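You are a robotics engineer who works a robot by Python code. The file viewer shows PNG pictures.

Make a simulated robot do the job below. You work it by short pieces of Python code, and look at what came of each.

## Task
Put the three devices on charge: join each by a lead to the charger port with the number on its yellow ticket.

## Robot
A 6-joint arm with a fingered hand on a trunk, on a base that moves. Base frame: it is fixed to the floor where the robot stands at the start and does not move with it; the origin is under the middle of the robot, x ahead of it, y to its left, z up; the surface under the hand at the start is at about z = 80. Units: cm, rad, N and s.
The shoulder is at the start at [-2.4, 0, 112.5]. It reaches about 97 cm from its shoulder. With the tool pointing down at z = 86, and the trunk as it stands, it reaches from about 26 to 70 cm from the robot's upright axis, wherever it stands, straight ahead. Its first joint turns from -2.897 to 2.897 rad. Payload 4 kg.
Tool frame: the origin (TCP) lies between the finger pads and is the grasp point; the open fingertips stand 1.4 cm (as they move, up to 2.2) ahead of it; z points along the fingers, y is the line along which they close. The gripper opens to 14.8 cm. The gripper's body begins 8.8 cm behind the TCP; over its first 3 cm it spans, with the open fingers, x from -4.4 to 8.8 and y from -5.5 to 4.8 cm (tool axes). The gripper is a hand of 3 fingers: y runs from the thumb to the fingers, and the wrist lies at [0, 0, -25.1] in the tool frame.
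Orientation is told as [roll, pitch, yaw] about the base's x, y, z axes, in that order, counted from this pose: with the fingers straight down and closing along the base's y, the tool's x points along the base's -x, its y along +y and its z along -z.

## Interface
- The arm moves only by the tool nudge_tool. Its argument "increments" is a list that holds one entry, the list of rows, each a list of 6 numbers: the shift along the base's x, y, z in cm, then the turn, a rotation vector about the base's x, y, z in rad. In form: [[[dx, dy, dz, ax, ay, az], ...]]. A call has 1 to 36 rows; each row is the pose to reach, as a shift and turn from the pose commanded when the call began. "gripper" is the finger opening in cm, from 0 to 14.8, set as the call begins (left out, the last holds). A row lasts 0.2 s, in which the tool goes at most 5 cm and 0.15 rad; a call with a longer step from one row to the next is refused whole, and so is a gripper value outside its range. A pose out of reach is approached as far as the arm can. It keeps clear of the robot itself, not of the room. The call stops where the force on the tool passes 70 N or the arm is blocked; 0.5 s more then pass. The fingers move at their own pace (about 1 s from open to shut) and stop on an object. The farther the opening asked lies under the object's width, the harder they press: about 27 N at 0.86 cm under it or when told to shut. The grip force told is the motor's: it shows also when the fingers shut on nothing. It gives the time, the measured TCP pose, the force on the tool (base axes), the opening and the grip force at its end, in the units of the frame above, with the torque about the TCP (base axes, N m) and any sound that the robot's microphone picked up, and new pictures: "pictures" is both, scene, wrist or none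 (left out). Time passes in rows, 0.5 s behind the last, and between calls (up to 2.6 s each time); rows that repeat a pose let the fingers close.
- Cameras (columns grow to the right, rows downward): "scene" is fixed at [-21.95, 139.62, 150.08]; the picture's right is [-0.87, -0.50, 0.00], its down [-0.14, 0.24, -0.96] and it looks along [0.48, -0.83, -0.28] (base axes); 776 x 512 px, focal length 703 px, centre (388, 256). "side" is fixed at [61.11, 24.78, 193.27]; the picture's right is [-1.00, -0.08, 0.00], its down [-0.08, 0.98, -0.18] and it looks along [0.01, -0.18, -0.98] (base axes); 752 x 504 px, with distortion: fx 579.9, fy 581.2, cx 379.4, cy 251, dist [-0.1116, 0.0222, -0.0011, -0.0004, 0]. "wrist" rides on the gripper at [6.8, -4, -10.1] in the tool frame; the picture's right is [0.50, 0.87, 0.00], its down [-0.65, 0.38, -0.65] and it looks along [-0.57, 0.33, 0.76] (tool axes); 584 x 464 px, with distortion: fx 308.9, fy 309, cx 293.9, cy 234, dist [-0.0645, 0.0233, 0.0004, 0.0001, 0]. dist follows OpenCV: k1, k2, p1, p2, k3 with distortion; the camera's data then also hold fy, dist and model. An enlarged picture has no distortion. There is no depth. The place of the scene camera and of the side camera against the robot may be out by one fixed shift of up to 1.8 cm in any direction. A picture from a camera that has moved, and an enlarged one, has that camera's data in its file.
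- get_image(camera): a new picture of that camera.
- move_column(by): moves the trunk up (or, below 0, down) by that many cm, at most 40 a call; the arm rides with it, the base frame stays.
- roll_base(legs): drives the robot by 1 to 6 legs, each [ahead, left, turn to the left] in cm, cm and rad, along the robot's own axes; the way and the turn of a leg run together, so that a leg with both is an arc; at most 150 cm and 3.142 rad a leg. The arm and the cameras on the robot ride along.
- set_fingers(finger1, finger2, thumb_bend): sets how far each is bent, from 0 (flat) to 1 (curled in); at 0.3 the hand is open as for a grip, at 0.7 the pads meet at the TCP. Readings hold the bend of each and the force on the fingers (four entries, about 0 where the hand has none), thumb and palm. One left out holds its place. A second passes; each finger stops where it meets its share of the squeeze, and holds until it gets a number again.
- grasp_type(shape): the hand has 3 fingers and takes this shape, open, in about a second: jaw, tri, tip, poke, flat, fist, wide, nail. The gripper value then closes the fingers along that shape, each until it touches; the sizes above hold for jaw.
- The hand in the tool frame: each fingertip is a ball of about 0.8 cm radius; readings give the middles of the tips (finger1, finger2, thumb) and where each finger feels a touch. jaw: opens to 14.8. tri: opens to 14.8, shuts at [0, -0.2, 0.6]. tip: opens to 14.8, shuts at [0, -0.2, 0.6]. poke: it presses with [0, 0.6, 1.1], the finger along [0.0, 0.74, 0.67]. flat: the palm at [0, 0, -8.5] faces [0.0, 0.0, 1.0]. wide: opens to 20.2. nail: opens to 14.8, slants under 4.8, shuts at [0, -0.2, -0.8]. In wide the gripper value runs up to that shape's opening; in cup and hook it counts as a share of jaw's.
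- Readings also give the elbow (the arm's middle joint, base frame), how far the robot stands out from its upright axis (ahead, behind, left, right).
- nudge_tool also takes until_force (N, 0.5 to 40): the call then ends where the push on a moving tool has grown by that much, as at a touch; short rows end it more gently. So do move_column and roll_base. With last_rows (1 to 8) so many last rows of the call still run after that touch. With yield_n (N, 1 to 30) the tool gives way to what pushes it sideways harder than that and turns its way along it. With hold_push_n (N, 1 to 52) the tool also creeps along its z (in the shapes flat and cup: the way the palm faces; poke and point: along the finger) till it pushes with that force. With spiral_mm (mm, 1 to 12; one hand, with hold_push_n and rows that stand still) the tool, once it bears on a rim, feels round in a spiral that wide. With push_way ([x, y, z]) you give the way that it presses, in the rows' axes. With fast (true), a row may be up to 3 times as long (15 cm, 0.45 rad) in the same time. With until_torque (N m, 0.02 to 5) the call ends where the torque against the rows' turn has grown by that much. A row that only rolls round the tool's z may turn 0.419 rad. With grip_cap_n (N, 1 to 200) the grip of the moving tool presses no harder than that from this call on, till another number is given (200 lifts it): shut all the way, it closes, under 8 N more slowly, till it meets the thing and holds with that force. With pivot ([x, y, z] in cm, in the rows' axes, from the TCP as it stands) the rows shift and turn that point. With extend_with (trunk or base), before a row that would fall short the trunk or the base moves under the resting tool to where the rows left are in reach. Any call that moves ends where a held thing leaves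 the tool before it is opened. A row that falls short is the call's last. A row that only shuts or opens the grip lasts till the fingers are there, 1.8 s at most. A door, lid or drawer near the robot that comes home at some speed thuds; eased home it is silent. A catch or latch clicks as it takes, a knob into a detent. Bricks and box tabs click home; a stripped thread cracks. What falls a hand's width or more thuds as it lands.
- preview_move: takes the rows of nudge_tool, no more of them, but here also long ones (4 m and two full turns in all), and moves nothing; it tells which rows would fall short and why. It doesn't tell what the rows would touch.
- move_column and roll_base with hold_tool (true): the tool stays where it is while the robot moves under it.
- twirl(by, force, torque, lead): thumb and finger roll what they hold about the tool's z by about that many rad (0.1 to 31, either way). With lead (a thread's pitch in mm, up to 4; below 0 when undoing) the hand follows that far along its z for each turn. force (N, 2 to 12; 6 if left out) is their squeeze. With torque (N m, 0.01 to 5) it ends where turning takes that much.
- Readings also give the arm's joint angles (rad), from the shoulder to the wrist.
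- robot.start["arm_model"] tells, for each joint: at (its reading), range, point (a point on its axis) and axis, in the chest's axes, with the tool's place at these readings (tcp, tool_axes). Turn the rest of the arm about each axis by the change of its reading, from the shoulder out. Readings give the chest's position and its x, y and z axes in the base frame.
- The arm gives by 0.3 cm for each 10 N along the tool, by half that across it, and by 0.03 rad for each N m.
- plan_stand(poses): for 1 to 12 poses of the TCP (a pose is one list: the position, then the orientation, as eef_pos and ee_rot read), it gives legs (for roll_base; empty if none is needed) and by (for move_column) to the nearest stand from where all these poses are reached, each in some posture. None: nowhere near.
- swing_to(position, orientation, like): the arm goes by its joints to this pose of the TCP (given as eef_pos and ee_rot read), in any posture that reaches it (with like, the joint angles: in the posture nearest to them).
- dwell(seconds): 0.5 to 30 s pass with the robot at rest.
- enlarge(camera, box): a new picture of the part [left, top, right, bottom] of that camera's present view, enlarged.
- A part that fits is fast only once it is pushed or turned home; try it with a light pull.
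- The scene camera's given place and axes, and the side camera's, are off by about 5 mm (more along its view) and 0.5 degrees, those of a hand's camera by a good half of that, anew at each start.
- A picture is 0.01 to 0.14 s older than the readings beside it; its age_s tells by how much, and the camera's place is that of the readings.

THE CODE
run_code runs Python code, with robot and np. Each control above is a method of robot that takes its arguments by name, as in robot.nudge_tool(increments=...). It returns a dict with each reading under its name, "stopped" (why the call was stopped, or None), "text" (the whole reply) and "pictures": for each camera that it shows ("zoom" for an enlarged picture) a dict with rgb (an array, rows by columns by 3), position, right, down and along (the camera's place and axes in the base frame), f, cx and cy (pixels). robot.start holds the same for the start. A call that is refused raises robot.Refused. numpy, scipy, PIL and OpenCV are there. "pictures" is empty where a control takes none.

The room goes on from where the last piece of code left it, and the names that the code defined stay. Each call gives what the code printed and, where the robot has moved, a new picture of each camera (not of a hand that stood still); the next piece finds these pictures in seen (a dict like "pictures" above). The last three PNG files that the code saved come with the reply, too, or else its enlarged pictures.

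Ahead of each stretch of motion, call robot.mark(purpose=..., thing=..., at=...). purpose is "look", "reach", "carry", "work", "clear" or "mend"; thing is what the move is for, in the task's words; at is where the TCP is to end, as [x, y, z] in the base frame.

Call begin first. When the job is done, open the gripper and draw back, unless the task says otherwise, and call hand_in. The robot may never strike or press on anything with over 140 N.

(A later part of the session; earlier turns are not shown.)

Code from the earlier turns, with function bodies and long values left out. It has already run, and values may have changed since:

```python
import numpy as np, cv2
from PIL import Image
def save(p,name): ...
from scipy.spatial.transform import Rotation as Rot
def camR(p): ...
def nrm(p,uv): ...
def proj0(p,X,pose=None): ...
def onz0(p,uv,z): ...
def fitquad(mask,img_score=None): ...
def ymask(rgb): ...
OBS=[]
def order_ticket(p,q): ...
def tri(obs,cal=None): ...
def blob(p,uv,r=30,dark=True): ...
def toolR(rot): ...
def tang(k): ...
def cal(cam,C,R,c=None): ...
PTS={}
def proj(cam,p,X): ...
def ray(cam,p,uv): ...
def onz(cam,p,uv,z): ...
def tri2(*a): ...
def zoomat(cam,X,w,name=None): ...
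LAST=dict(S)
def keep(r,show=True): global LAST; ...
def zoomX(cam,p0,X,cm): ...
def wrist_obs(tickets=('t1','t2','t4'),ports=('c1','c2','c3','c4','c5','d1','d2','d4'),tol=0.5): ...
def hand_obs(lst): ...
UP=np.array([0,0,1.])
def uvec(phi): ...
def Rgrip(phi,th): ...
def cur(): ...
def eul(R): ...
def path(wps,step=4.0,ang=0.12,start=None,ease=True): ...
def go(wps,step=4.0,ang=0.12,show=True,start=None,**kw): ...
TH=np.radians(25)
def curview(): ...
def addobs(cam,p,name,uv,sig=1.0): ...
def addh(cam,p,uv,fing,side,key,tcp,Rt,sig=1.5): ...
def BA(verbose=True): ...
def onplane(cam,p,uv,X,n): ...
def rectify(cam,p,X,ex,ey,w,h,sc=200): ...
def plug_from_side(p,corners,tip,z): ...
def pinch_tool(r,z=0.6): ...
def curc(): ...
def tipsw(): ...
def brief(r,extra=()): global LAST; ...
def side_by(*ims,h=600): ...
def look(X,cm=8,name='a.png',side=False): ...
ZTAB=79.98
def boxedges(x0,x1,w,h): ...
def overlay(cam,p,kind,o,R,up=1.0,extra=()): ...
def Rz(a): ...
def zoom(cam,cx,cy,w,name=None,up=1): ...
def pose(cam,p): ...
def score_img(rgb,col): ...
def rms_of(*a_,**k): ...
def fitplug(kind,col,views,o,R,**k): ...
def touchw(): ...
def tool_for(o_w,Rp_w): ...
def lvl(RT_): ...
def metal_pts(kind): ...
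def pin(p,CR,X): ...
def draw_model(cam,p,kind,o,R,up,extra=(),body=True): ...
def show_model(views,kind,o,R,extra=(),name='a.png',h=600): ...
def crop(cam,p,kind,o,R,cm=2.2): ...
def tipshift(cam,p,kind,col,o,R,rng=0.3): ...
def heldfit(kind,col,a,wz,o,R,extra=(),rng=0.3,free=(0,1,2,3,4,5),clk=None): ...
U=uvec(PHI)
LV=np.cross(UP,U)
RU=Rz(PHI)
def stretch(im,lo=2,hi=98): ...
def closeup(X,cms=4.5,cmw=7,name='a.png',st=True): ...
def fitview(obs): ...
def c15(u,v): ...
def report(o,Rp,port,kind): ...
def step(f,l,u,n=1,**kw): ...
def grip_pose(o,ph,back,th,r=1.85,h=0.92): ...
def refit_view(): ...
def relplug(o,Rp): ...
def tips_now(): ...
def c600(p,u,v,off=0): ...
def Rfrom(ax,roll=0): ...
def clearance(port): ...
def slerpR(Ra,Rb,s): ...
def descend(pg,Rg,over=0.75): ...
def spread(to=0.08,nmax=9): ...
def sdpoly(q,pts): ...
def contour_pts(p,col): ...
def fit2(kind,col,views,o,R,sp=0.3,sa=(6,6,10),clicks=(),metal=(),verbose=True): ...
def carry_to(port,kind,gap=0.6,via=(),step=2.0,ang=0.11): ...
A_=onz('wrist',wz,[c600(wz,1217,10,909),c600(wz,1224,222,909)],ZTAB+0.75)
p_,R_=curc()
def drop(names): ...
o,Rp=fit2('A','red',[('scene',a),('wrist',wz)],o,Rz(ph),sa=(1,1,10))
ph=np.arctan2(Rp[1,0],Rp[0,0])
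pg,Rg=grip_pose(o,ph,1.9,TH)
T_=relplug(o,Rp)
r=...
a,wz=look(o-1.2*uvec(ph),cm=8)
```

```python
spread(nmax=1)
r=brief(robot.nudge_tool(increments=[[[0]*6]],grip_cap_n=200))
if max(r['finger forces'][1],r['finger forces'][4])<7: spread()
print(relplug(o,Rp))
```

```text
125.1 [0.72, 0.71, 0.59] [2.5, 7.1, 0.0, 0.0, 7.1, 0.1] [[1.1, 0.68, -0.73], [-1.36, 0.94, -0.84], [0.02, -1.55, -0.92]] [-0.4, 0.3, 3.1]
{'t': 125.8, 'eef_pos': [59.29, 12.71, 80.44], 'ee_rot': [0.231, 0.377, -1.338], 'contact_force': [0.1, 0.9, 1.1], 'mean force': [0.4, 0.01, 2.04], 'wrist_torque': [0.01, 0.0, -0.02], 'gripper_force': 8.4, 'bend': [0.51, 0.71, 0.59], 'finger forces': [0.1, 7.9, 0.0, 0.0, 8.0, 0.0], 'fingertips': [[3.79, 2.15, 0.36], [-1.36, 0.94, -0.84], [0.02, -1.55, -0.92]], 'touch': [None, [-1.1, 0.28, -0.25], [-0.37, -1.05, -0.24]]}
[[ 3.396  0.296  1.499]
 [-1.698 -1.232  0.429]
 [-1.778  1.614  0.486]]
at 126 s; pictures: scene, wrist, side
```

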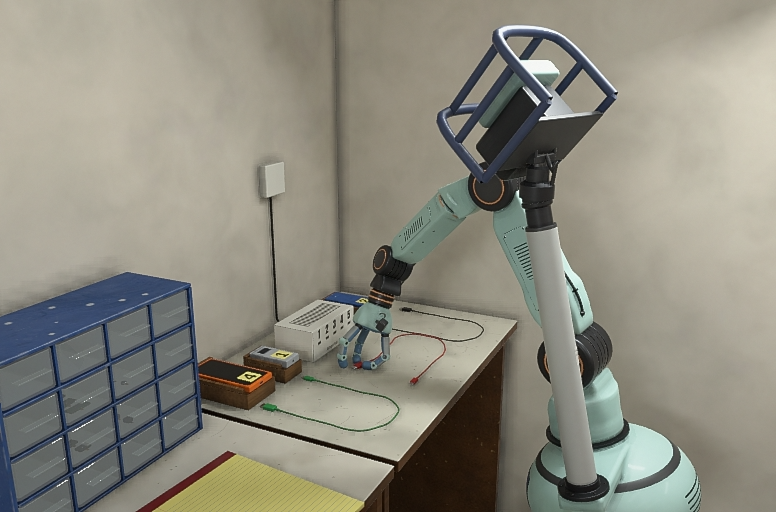

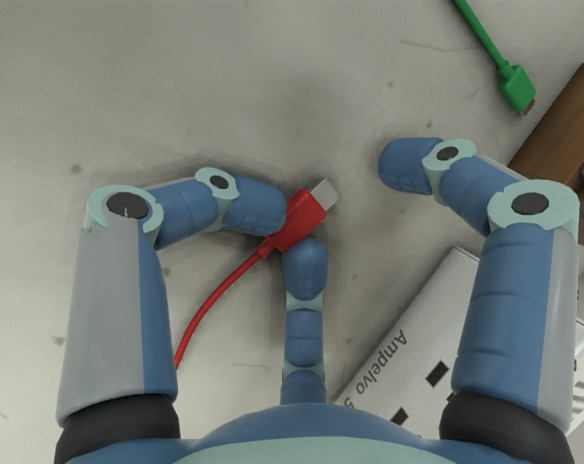

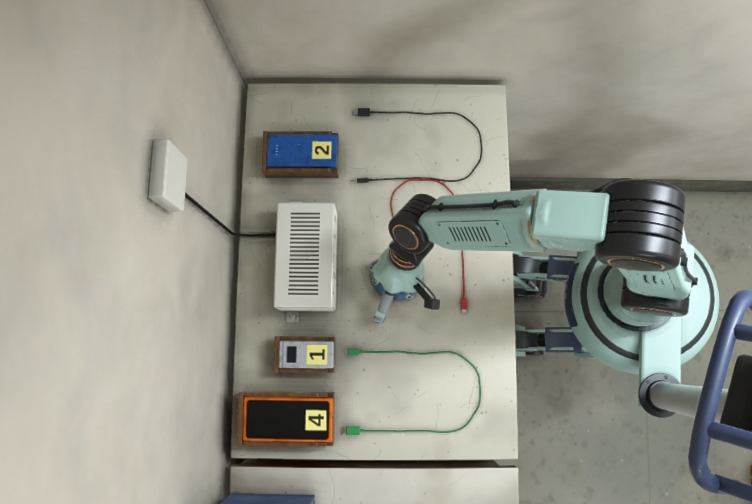

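```python
spread(to=0.1,nmax=4)
robot.mark(purpose='carry',thing="red lead's big plug",at=[68.0,9.6,84.3])
r=brief(robot.nudge_tool(increments=[[[0,0,z,0,0,0] for z in (0.1,0.3,0.7,1.4,2.2,3.1,3.9,4.3,4.5)]],grip_cap_n=5.5))
wrist_obs(tickets=(),ports=('c1','c2','c3'),tol=0.7)
o2=o+[0,0,np.array(LAST['eef_pos'])[2]-80.6]
a,wz=look(o2-1.0*uvec(ph),cm=7)
```

```text
127.1 [0.18, 0.71, 1.0] [0.0, 7.5, 0.0, 0.0, 7.7, 0.0] [[8.42, 4.81, -0.52], [-1.36, 0.94, -0.84], [-0.06, -1.51, -0.94]] [-0.7, -0.1, 1.8]
127.9 [0.04, 0.71, 0.57] [0.0, 7.4, 0.1, 0.0, 7.5, 0.0] [[9.63, 5.43, -1.28], [-1.36, 0.94, -0.84], [-0.06, -1.51, -0.94]] [0.4, 0.1, 1.7]
{'t': 130.0, 'eef_pos': [59.34, 12.55, 85.0], 'ee_rot': [0.236, 0.377, -1.34], 'contact_force': [-0.1, 0.0, -0.8], 'wrist_torque': [0.01, 0.01, 0.0], 'gripper_force': 5.7, 'bend': [0.02, 0.71, 0.57], 'finger forces': [0.0, 5.2, 0.1, 0.0, 5.2, 0.0], 'fingertips': [[9.68, 5.58, -1.43], [-1.31, 0.96, -0.83], [-0.06, -1.51, -0.94]], 'touch': [None, [-1.08, 0.24, -0.2], [-0.42, -1.11, -0.52]]}
[('c1', array([0.09, 0.01]), np.float64(1.18)), ('c2', array([0.07, 0.02]), np.float64(1.16)), ('c3', array([0.06, 0.02]), np.float64(1.15))]
at 130 s; pictures: scene, wrist, side, a.png
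```

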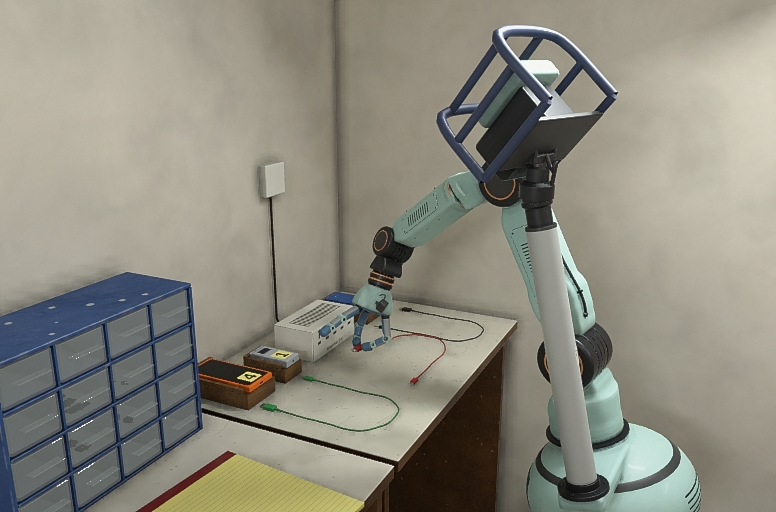

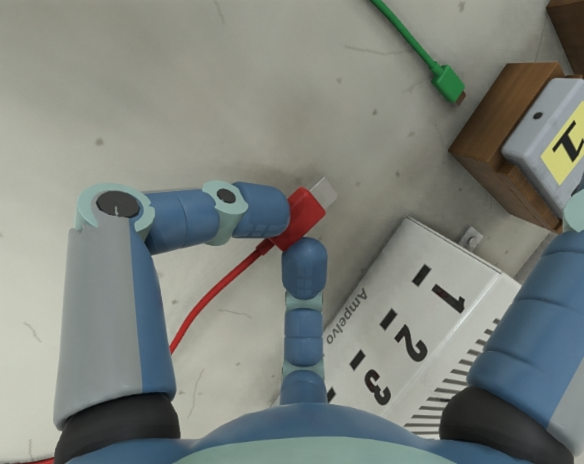

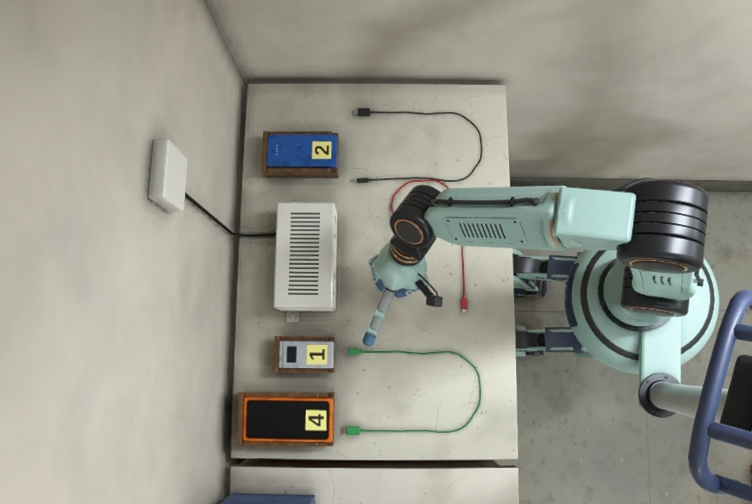

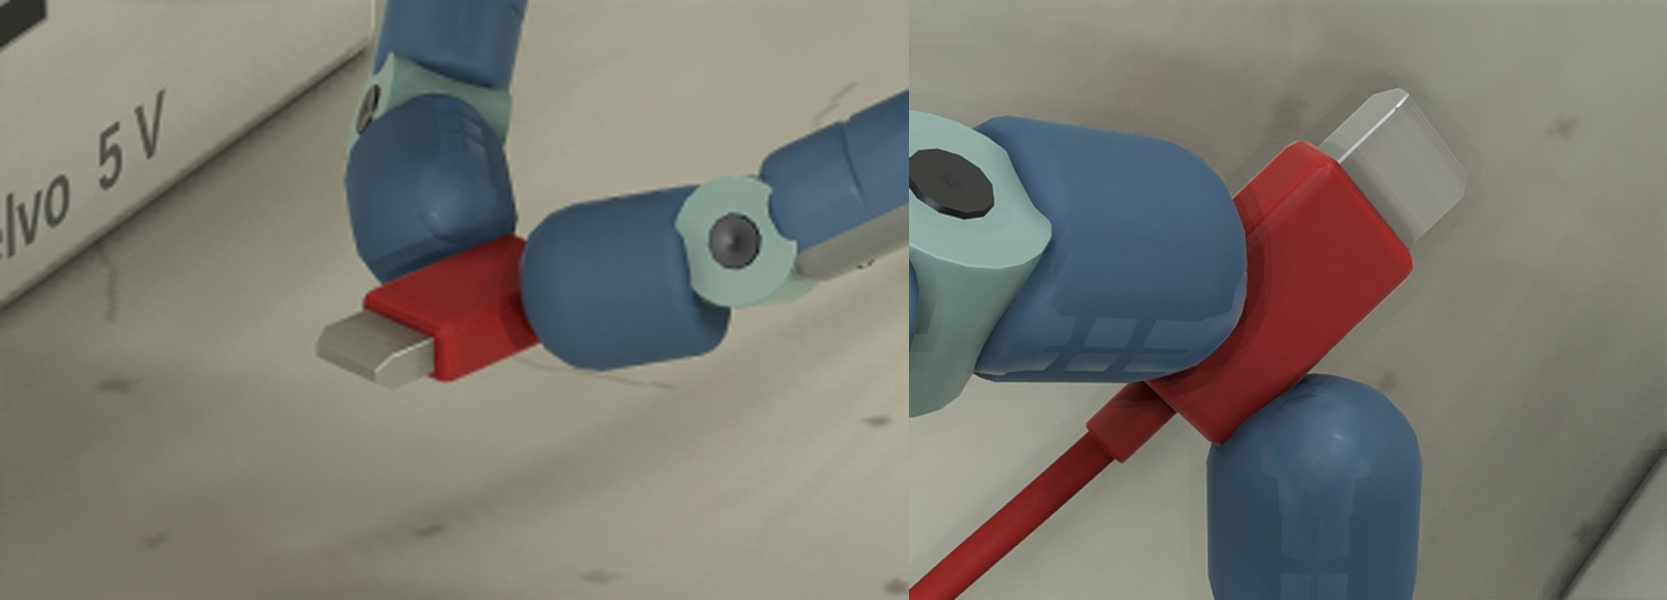

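```python
import inspect
refit_view()
o2,R2=fit2('A','red',[('scene',a),('wrist',wz)],o2,Rz(ph+0.08))
print(o2,R2)
```

```text
view e [ 0.    -0.041 -0.072 -0.001  0.     0.   ] res [-0.008  0.001  0.003 -0.002  0.004  0.002]
plug o [59.46  13.481 84.771] rpy [ 0.1  1.1 76.7] sd [0.01 0.02 0.02] [1.8 0.9 1.2] n,rms [(60, 0.008), (80, 0.007)] clk []
[59.46  13.481 84.771] [[ 0.23  -0.973  0.005]
 [ 0.973  0.23   0.019]
 [-0.02   0.001  1.   ]]
at 130 s; pictures: none, as the robot has not moved
```

```python
p_,R_=curc(); oT=R_.T@(o2-p_); RT=R_.T@R2
print(oT, Rot.from_matrix(RT).as_euler('xyz',degrees=True))
clearance('c2')
print(relplug(o2,R2))
print(LAST['text'])
show_model([('scene',a),('wrist',wz)],'A',o2,R2)
sc=robot.get_image(camera='scene')['pictures']['scene']; sd=robot.get_image(camera='side')['pictures']['side']
Image.fromarray(sc['rgb']).save('sc.png'); Image.fromarray(sd['rgb']).save('sd.png')
```

```text
[0.797 0.217 0.55 ] [-176.805  -26.242   23.177]
tool at home [-0.966 -0.179  0.137] z axis [ 0.442 -0.05  -0.896] [ 0.246  0.394 -2.6  ]
f1tip [ 8.379 -1.091  6.375]; f1tip12 [ 7.864 -1.039  5.392]; f1tip26 [ 6.75  -0.923  4.277]; thj2 [-4.51   5.068  2.124]; thj3 [-2.937  3.414  0.536]; f2j2 [-5.727 -4.206  2.822]; f2j3 [-3.575 -2.962  0.689]; cam [-1.248  6.857 10.893]; every row is in reach
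fingertips at the last pose, as now bent (base frame): [[78.4, 9.4, 90.5], [68.0, 8.2, 84.7], [68.0, 11.0, 84.8]]
[[ 8.342 -1.079  6.39 ]
 [-2.085 -1.481  0.594]
 [-1.975  1.287  0.616]]
t: 130.0
eef_pos: [59.34, 12.55, 85.0]
ee_rot: [0.236, 0.377, -1.34]
contact_force: [-0.1, 0.0, -0.8]
wrist_torque: [0.01, 0.01, 0.0]
gripper_width: 10.56
gripper_force: 5.7
shape: fingers
bend: [0.02, 0.71, 0.57]
finger forces: [0.0, 5.2, 0.1, 0.0, 5.2, 0.0]
fingertips: [[9.68, 5.58, -1.43], [-1.31, 0.96, -0.83], [-0.06, -1.51, -0.94]]
touch: [-, [-1.08, 0.24, -0.2], [-0.42, -1.11, -0.52]]
joint angles: [0.11, 0.106, 0.0, 1.916, 0.602, 0.88, -0.684]
elbow: [26.62, 6.03, 126.48]
joints allow a turn about the tool's z of: [3.665, -2.269]
trunk travel left (down, up): [-7.6, 24.0]
robot x, y, heading: [13.65, 6.56, -0.003]
stands out: [50.6, 31.7, 35.2, 26.0]
chest position: [8.07, 7.17, 92.93]
chest axes: [[0.9741, -0.003, -0.226], [0.0031, 1.0, 0.0], [0.226, -0.0007, 0.9741]]
at 130 s; pictures: scene, wrist, side, a.png, sc.png, sd.png
```

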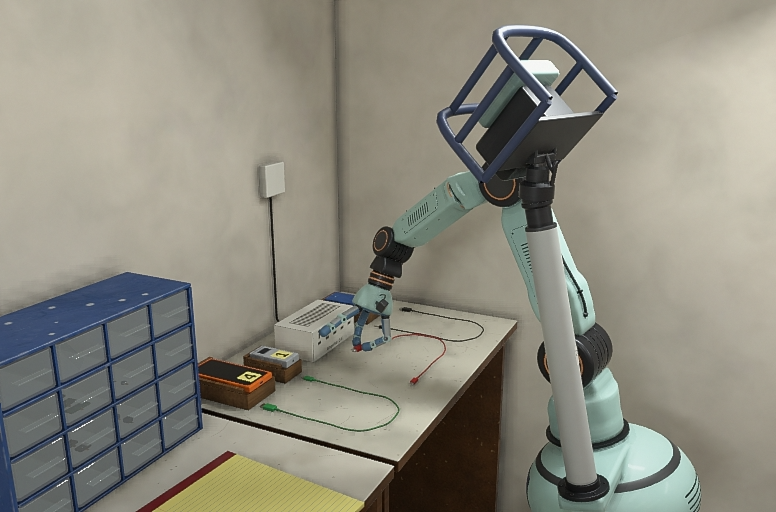

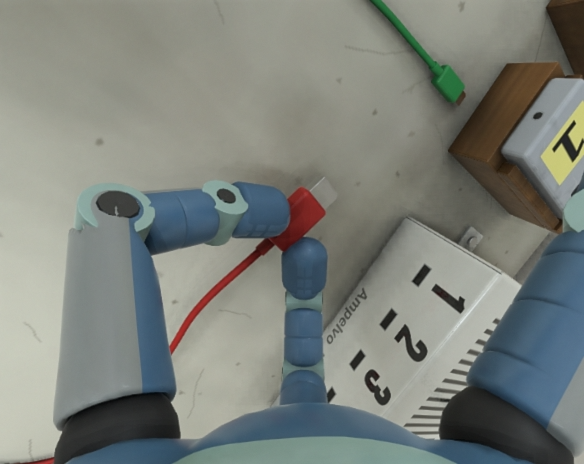

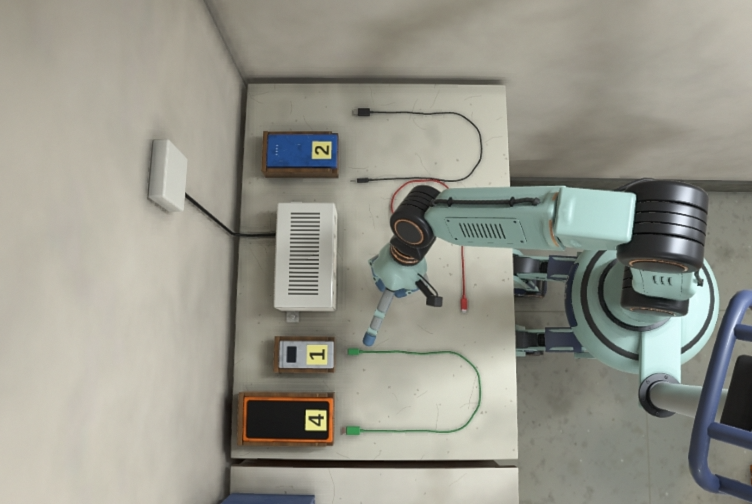

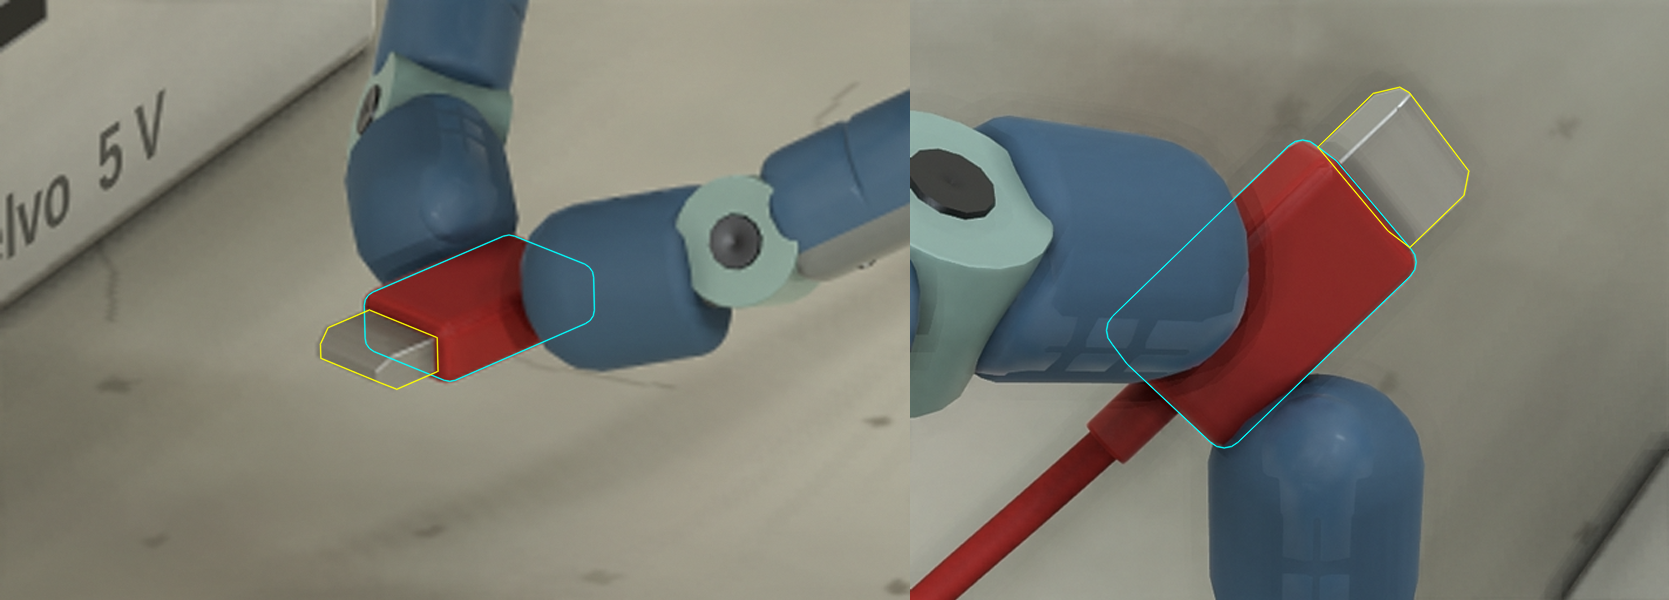

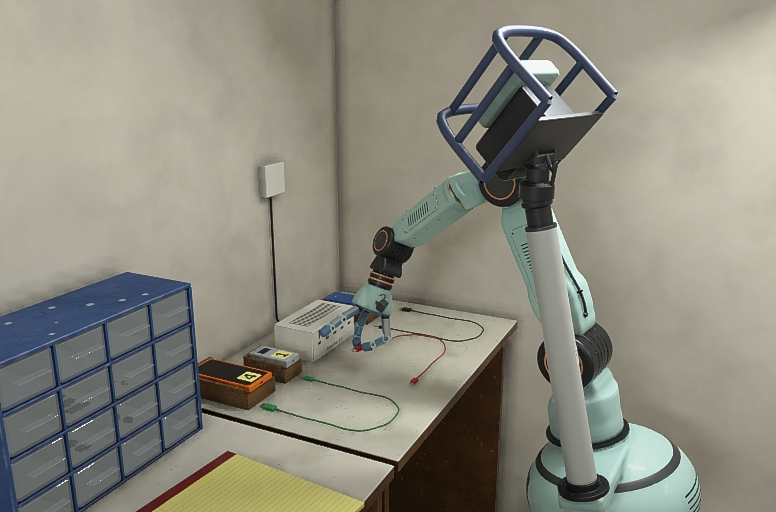

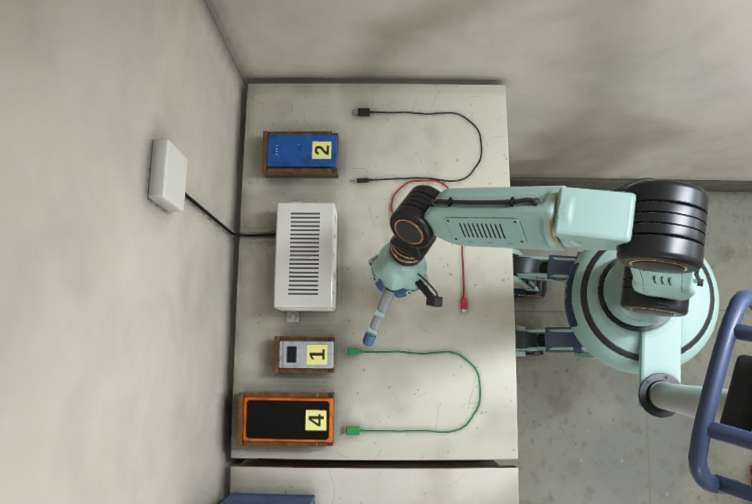

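```python
pt,Rt_=tool_for(PTS['c2']-1.5*U,RU)
robot.mark(purpose='carry',thing='red lead: big plug to charger port 2',at=list(pt))
r=carry_to('c2','A',via=[((62.5,11,84.9),0.6)],step=1.6,ang=0.08)
a,wz=closeup(PTS['c2']-1.2*U)
```

```text
rows 20
{'t': 134.4, 'eef_pos': [67.46, 9.51, 84.25], 'ee_rot': [0.241, 0.394, -2.598], 'contact_force': [-0.1, 0.2, 0.5], 'wrist_torque': [-0.01, -0.02, -0.01], 'gripper_force': 5.1, 'bend': [0.02, 0.71, 0.57], 'finger forces': [0.0, 5.1, 0.1, 0.0, 5.3, 0.0], 'fingertips': [[9.68, 5.58, -1.43], [-1.31, 0.96, -0.83], [-0.06, -1.51, -0.94]], 'touch': [None, [-1.12, 0.32, -0.16], [-0.46, -1.07, -0.38]], 'joint angles': [-0.068, 0.131, 0.0, 1.911, -0.133, 0.421, 1.243]}
at 134 s; pictures: scene, wrist, side, s.png, w.png
```

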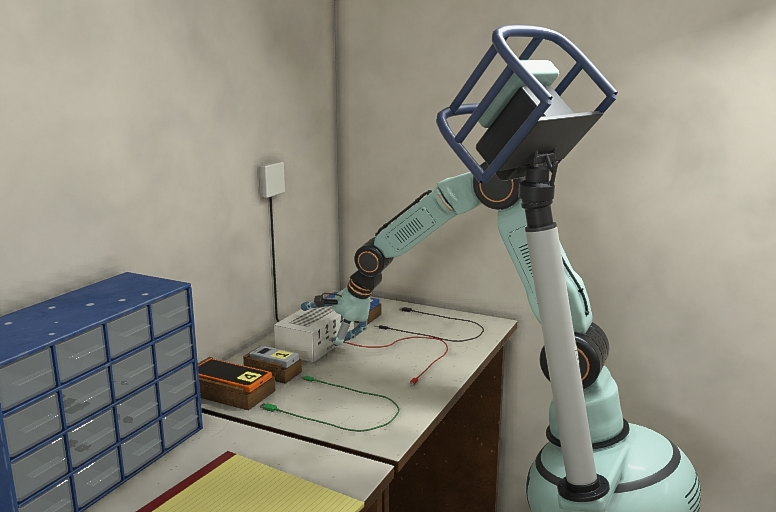

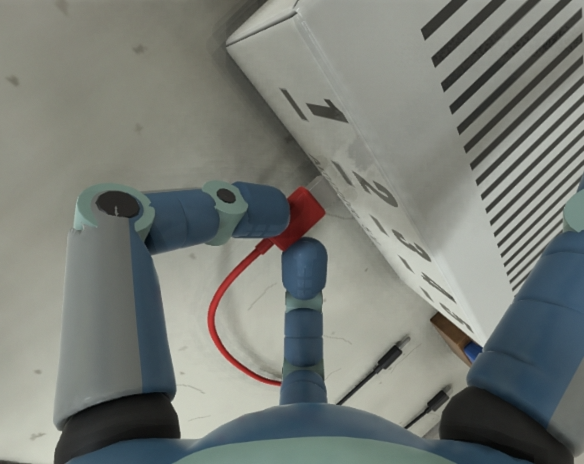

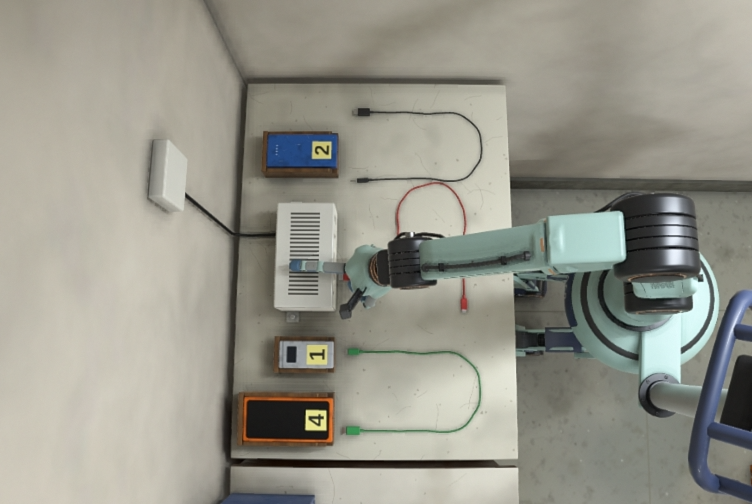

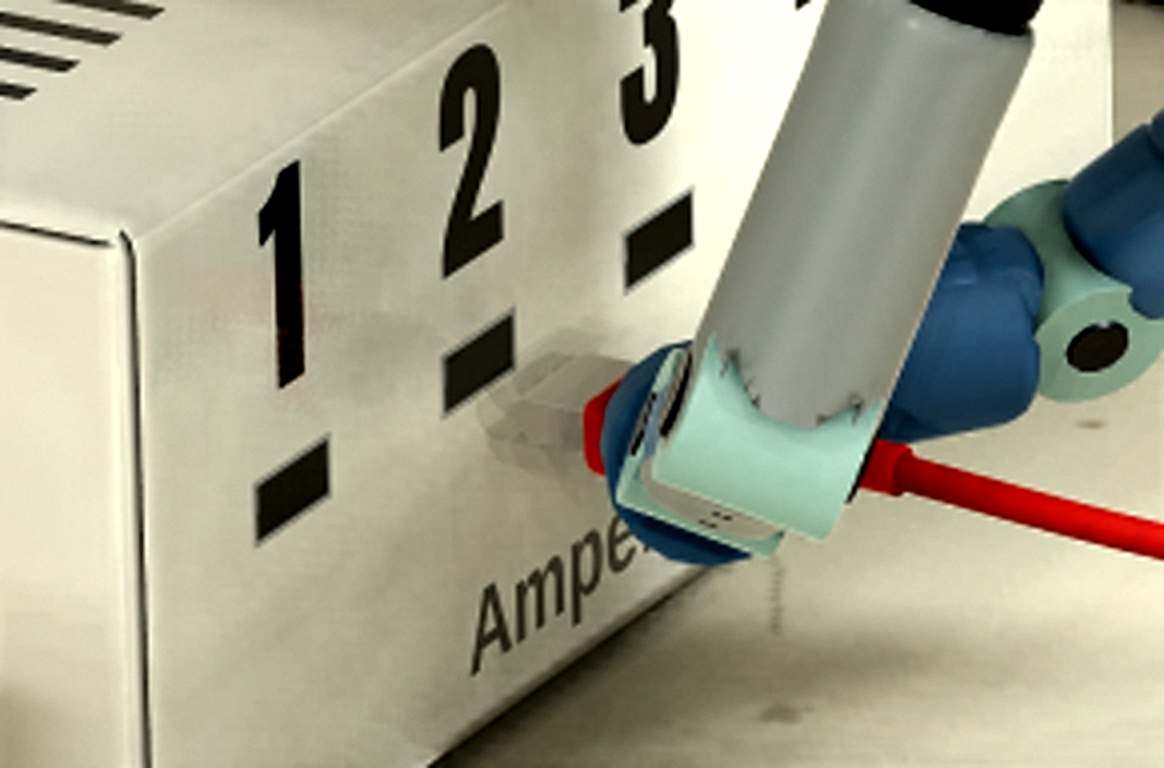

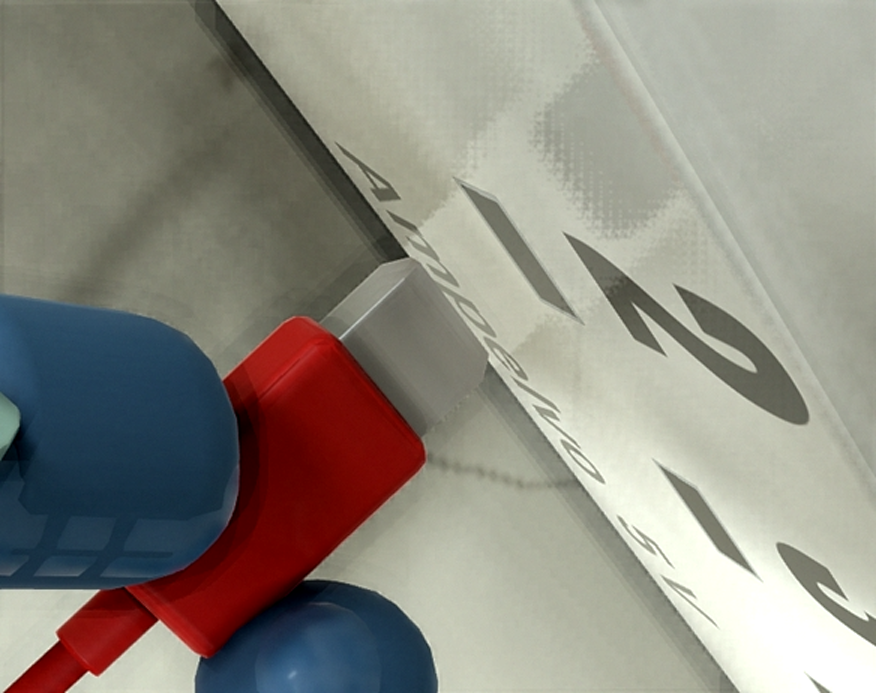

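```python
print('scene pred',pin(a,pose('scene',a),np.array([PTS['c2']]))[0],c15(479,362.5))
wrist_obs([],[]) if False else None
try:
    fitview([(wz,PTS['c2'],c15(519.3,250.8)),(wz,PTS['c3'],c15(707,520.7))])
except Exception as e: print('err',e)
p_,R_=curc(); o=p_+R_@oT; Rp=R_@RT
report(o,Rp,'c2','A')
o3,R3=fit2('A','red',[('scene',a),('wrist',wz)],o,Rp,sp=0.1,sa=(3,3,3))
report(o3,R3,'c2','A')
show_model([('scene',a),('wrist',wz)],'A',o3,R3,h=700)
```

```text
scene pred [[318.8   241.684]] [319.167 241.5  ]
view e [ 0.163 -0.082  0.043  0.    -0.     0.   ] res [ 0.003  0.007  0.001 -0.008]
tip rel. port (ahead,left,up) [-0.477  0.024 -0.021] angles rel [0.3 0.1 0.2]
plug o [68.38   9.601 84.024] rpy [0.1 0.5 4. ] sd [0.02 0.04 0.06] [2.5 2.2 1.6] n,rms [(9, 0.033), (81, 0.008)] clk []
tip rel. port (ahead,left,up) [-0.686  0.02  -0.156] angles rel [ 0.1  0.5 -0.3]
at 134 s; pictures: a.png
```

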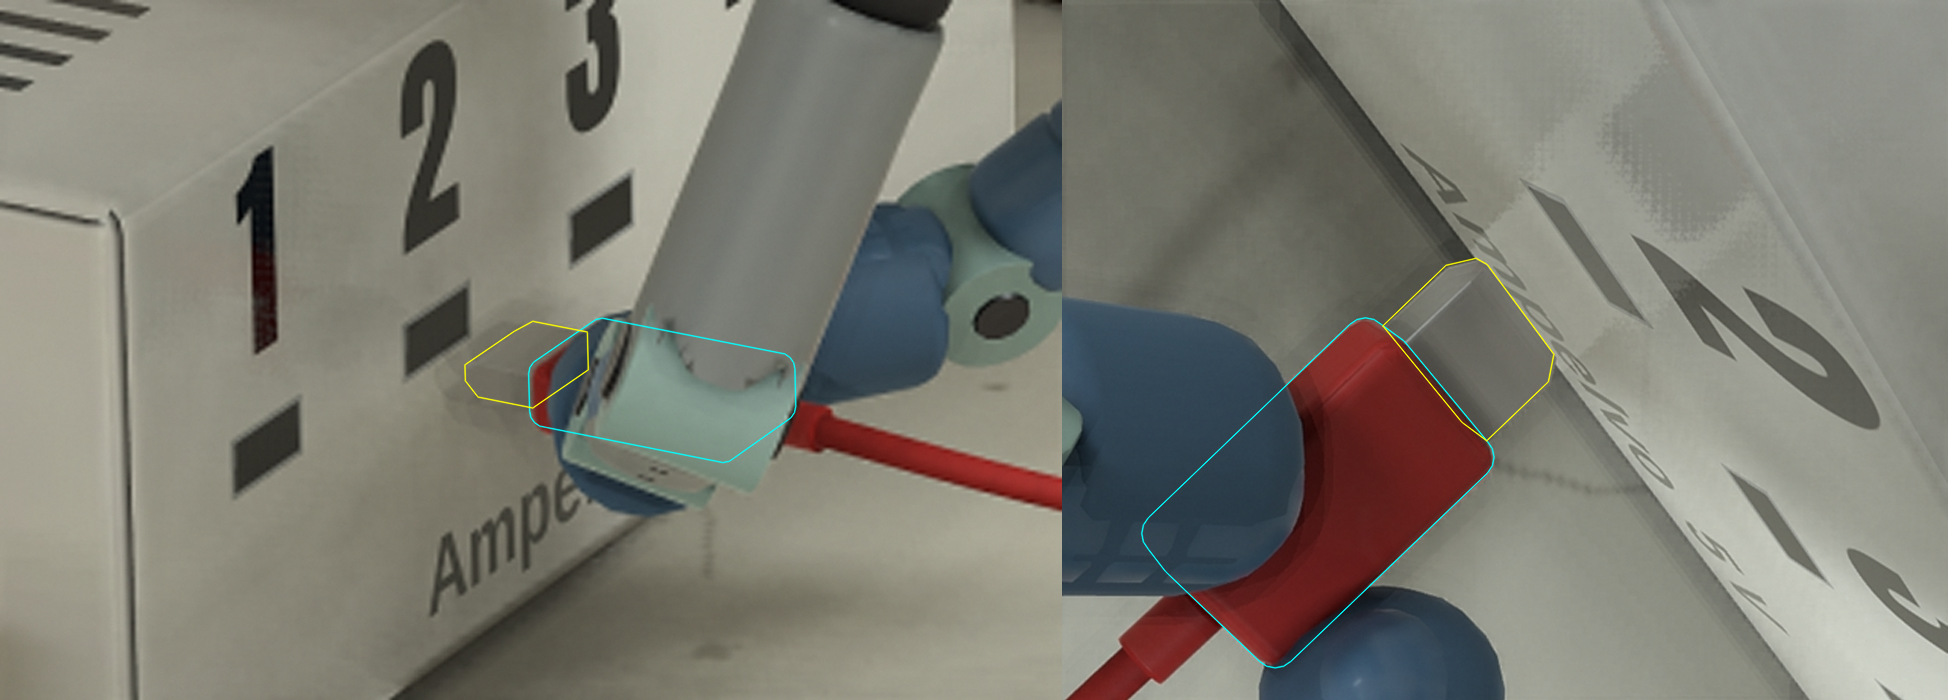

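```python
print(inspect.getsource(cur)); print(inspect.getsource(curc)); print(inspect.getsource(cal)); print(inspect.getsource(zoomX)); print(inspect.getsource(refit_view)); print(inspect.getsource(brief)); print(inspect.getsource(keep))
p0_,R0_=cur()
print('cam in tool',R0_.T@(np.array(wz['position'])-p0_))
C,Rc=pose('wrist',wz); p_,R_=curc(); print('cal cam in tool',R_.T@(C-p_))
print('plug in tool now',R_.T@(o3-p_),'before',oT)
```

```text
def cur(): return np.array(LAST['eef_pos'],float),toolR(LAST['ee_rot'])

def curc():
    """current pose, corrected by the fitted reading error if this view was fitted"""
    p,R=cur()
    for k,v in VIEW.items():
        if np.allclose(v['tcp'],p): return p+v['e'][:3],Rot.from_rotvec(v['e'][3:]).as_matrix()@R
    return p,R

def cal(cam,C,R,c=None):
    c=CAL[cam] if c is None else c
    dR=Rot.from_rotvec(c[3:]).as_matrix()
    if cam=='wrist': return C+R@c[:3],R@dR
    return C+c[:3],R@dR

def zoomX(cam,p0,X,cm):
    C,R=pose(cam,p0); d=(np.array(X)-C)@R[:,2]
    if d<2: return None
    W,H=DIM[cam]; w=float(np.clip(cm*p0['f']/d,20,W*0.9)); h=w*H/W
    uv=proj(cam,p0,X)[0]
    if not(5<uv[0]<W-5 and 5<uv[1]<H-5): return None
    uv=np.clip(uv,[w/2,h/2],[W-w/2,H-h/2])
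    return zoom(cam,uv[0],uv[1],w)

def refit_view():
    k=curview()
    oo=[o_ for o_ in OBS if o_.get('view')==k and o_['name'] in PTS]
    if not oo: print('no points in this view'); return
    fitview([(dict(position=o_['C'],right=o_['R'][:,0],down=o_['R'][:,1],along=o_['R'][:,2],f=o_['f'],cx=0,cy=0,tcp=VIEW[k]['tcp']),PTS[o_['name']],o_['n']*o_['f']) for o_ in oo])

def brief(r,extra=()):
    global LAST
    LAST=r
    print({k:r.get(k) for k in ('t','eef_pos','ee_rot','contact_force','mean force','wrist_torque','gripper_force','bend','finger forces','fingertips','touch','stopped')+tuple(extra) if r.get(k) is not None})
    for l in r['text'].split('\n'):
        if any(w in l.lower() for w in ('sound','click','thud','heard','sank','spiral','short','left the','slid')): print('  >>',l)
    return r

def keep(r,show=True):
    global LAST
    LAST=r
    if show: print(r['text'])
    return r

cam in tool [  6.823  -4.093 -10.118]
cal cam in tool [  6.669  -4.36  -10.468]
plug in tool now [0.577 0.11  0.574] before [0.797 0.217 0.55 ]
at 134 s; pictures: none, as the robot has not moved
```

```python
robot.mark(purpose='work',thing='red lead: big plug into charger port 2',at=list(np.array(LAST['eef_pos'])+1.55*U))
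r=step(0.6,-0.02,0.15,n=3,until_force=1.5)
a,wz=closeup(PTS['c2']-0.8*U,3.6,6)
```

```text
{'t': 135.4, 'eef_pos': [68.05, 9.45, 84.48], 'ee_rot': [0.241, 0.395, -2.597], 'contact_force': [-1.2, -1.1, -0.4], 'wrist_torque': [-0.02, 0.0, -0.02], 'gripper_force': 4.7, 'bend': [0.02, 0.71, 0.57], 'finger forces': [0.1, 5.2, 0.1, 0.1, 5.3, 0.0], 'fingertips': [[9.68, 5.58, -1.43], [-1.31, 0.96, -0.83], [-0.06, -1.51, -0.94]], 'touch': [None, [-1.17, 0.36, -0.21], [-0.38, -1.12, -0.38]]}
at 135 s; pictures: scene, wrist, side, s.png, w.png
```

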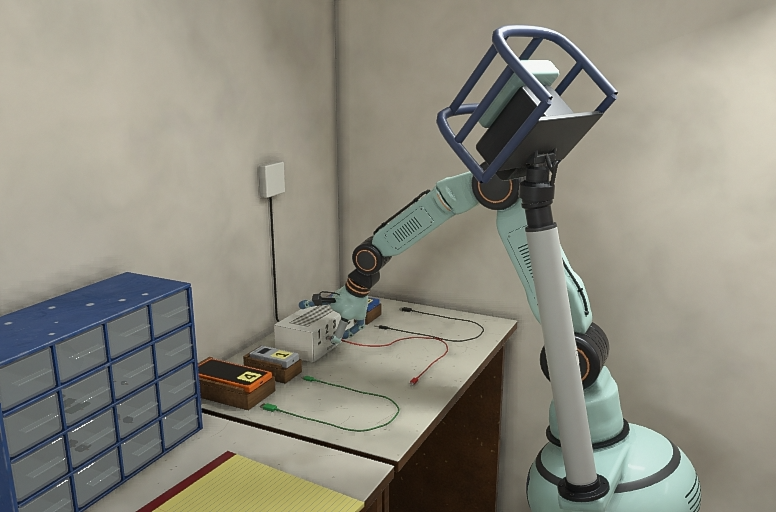

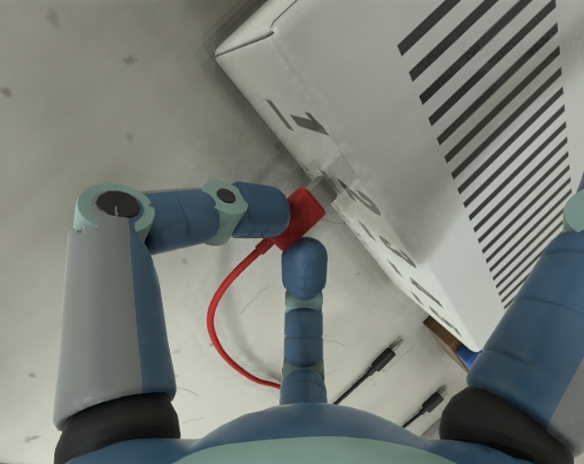

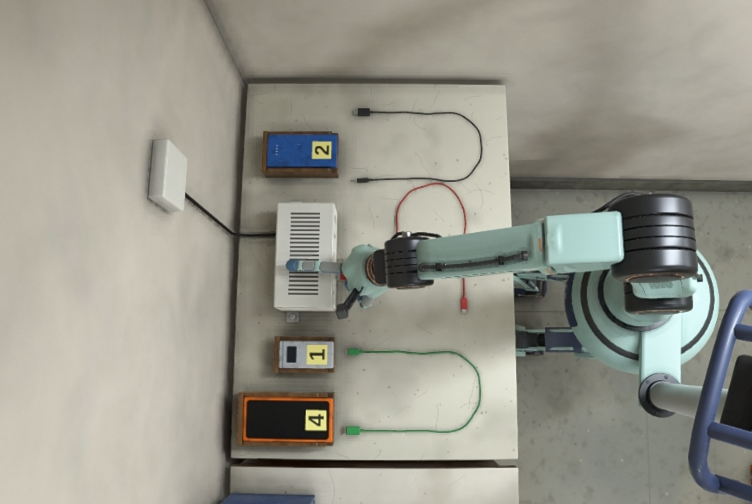

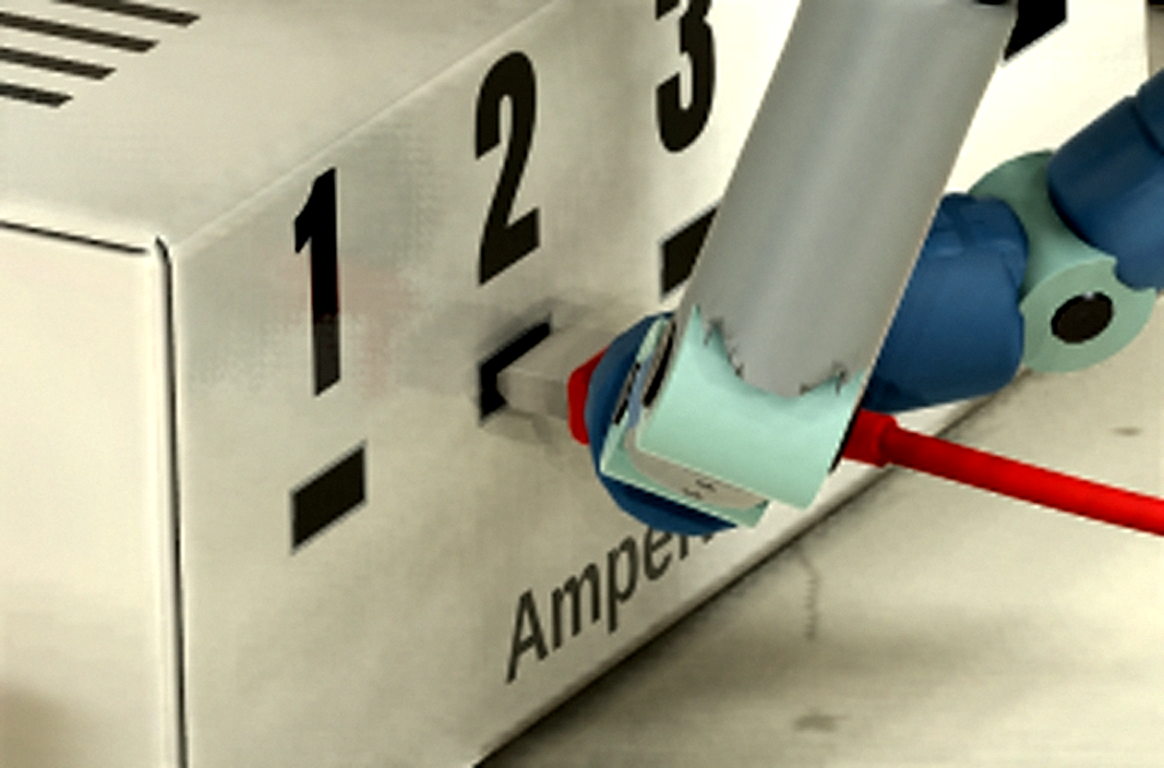

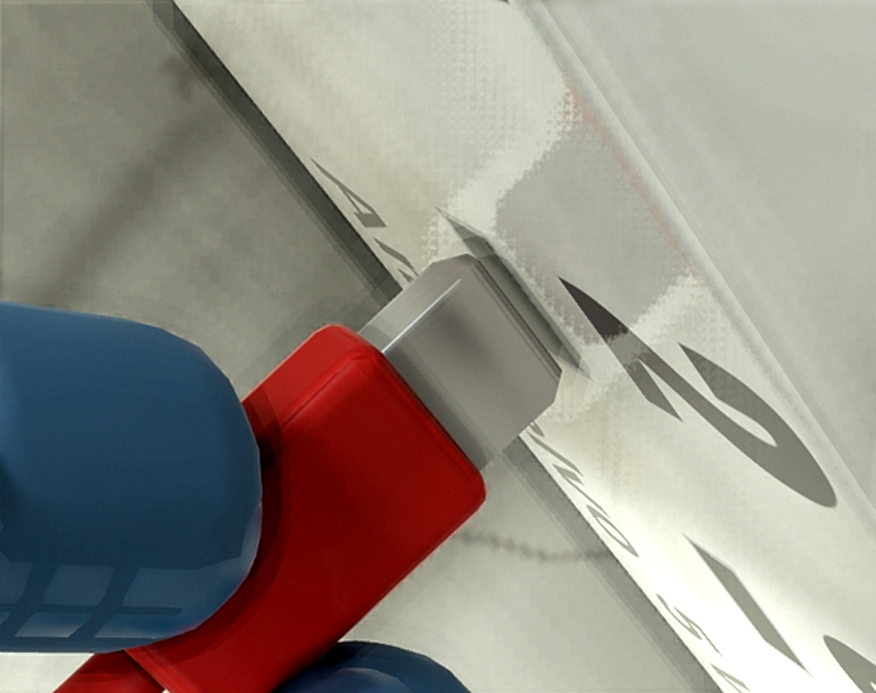

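```python
def measure(kind,col,port,o,R,obs,clicks=(),sp=0.12,sa=(3,3,3),h=700):
    fitview(obs)
    o_,R_2=fit2(kind,col,[('scene',a),('wrist',wz)],o,R,sp=sp,sa=sa,clicks=clicks)
    e=report(o_,R_2,port,kind)
    show_model([('scene',a),('wrist',wz)],kind,o_,R_2,h=h)
    return o_,R_2
o4,R4=measure('A','red','c2',o3+0.6*U+[0,0,0.15],R3,[(wz,PTS['c2'],c15(513.5,293.5)),(wz,PTS['c3'],c15(744.5,602.5))])
```

```text
view e [ 0.131  0.089 -0.049  0.     0.    -0.   ] res [ 0.004 -0.003 -0.003 -0.001]
plug o [68.943  9.559 84.228] rpy [-0.9  0.2  3.6] sd [0.02 0.04 0.07] [2.5 2.2 1.6] n,rms [(6, 0.006), (90, 0.003)] clk []
tip rel. port (ahead,left,up) [-0.127 -0.071  0.052] angles rel [-0.9  0.2 -0.7]
at 135 s; pictures: a.png
```

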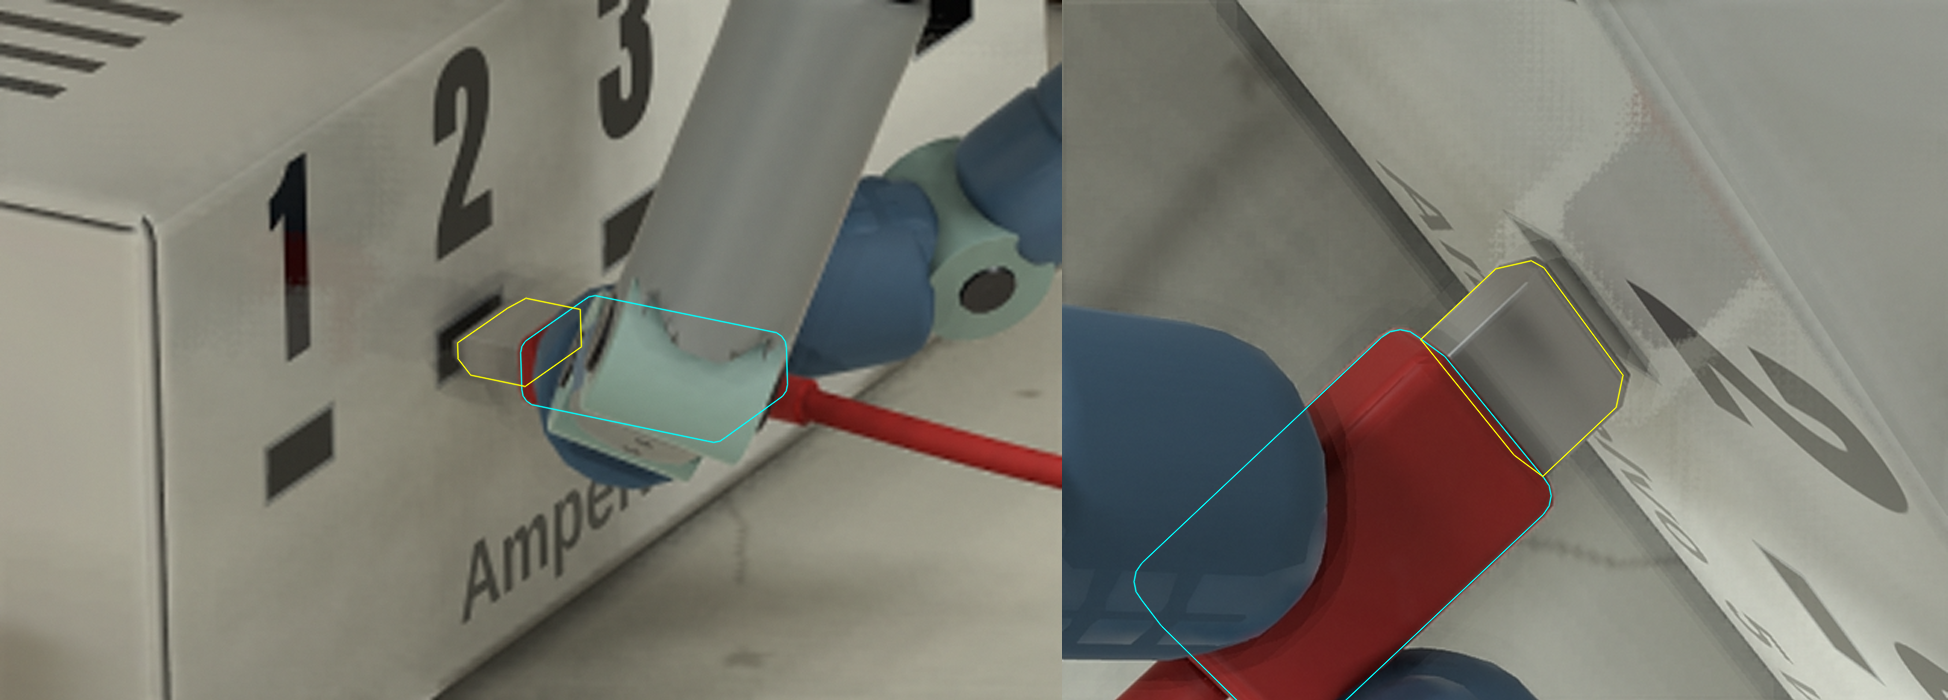

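```python
rows=[list(0.08*U+0.03*LV-0.02*UP)+[0,0,0]]+[list(f*U+0.03*LV-0.02*UP)+[0,0,0] for f in (0.2,0.32,0.45,0.45,0.45)]
r=brief(robot.nudge_tool(increments=[rows],until_force=4))
a,wz=closeup(PTS['c2']-0.8*U,3.6,6)
```

```text
{'t': 136.8, 'eef_pos': [68.5, 9.49, 84.46], 'ee_rot': [0.24, 0.393, -2.597], 'contact_force': [-3.2, 0.2, -0.3], 'mean force': [-2.94, 0.03, -0.39], 'wrist_torque': [0.02, -0.01, 0.01], 'gripper_force': 5.6, 'bend': [0.02, 0.71, 0.57], 'finger forces': [0.1, 5.1, 0.0, 0.1, 5.7, 0.0], 'fingertips': [[9.68, 5.58, -1.43], [-1.43, 0.96, -0.82], [-0.06, -1.51, -0.94]], 'touch': [None, [-1.17, 0.22, -0.09], [-0.33, -1.2, -0.23]]}
at 137 s; pictures: scene, wrist, side, s.png, w.png
```

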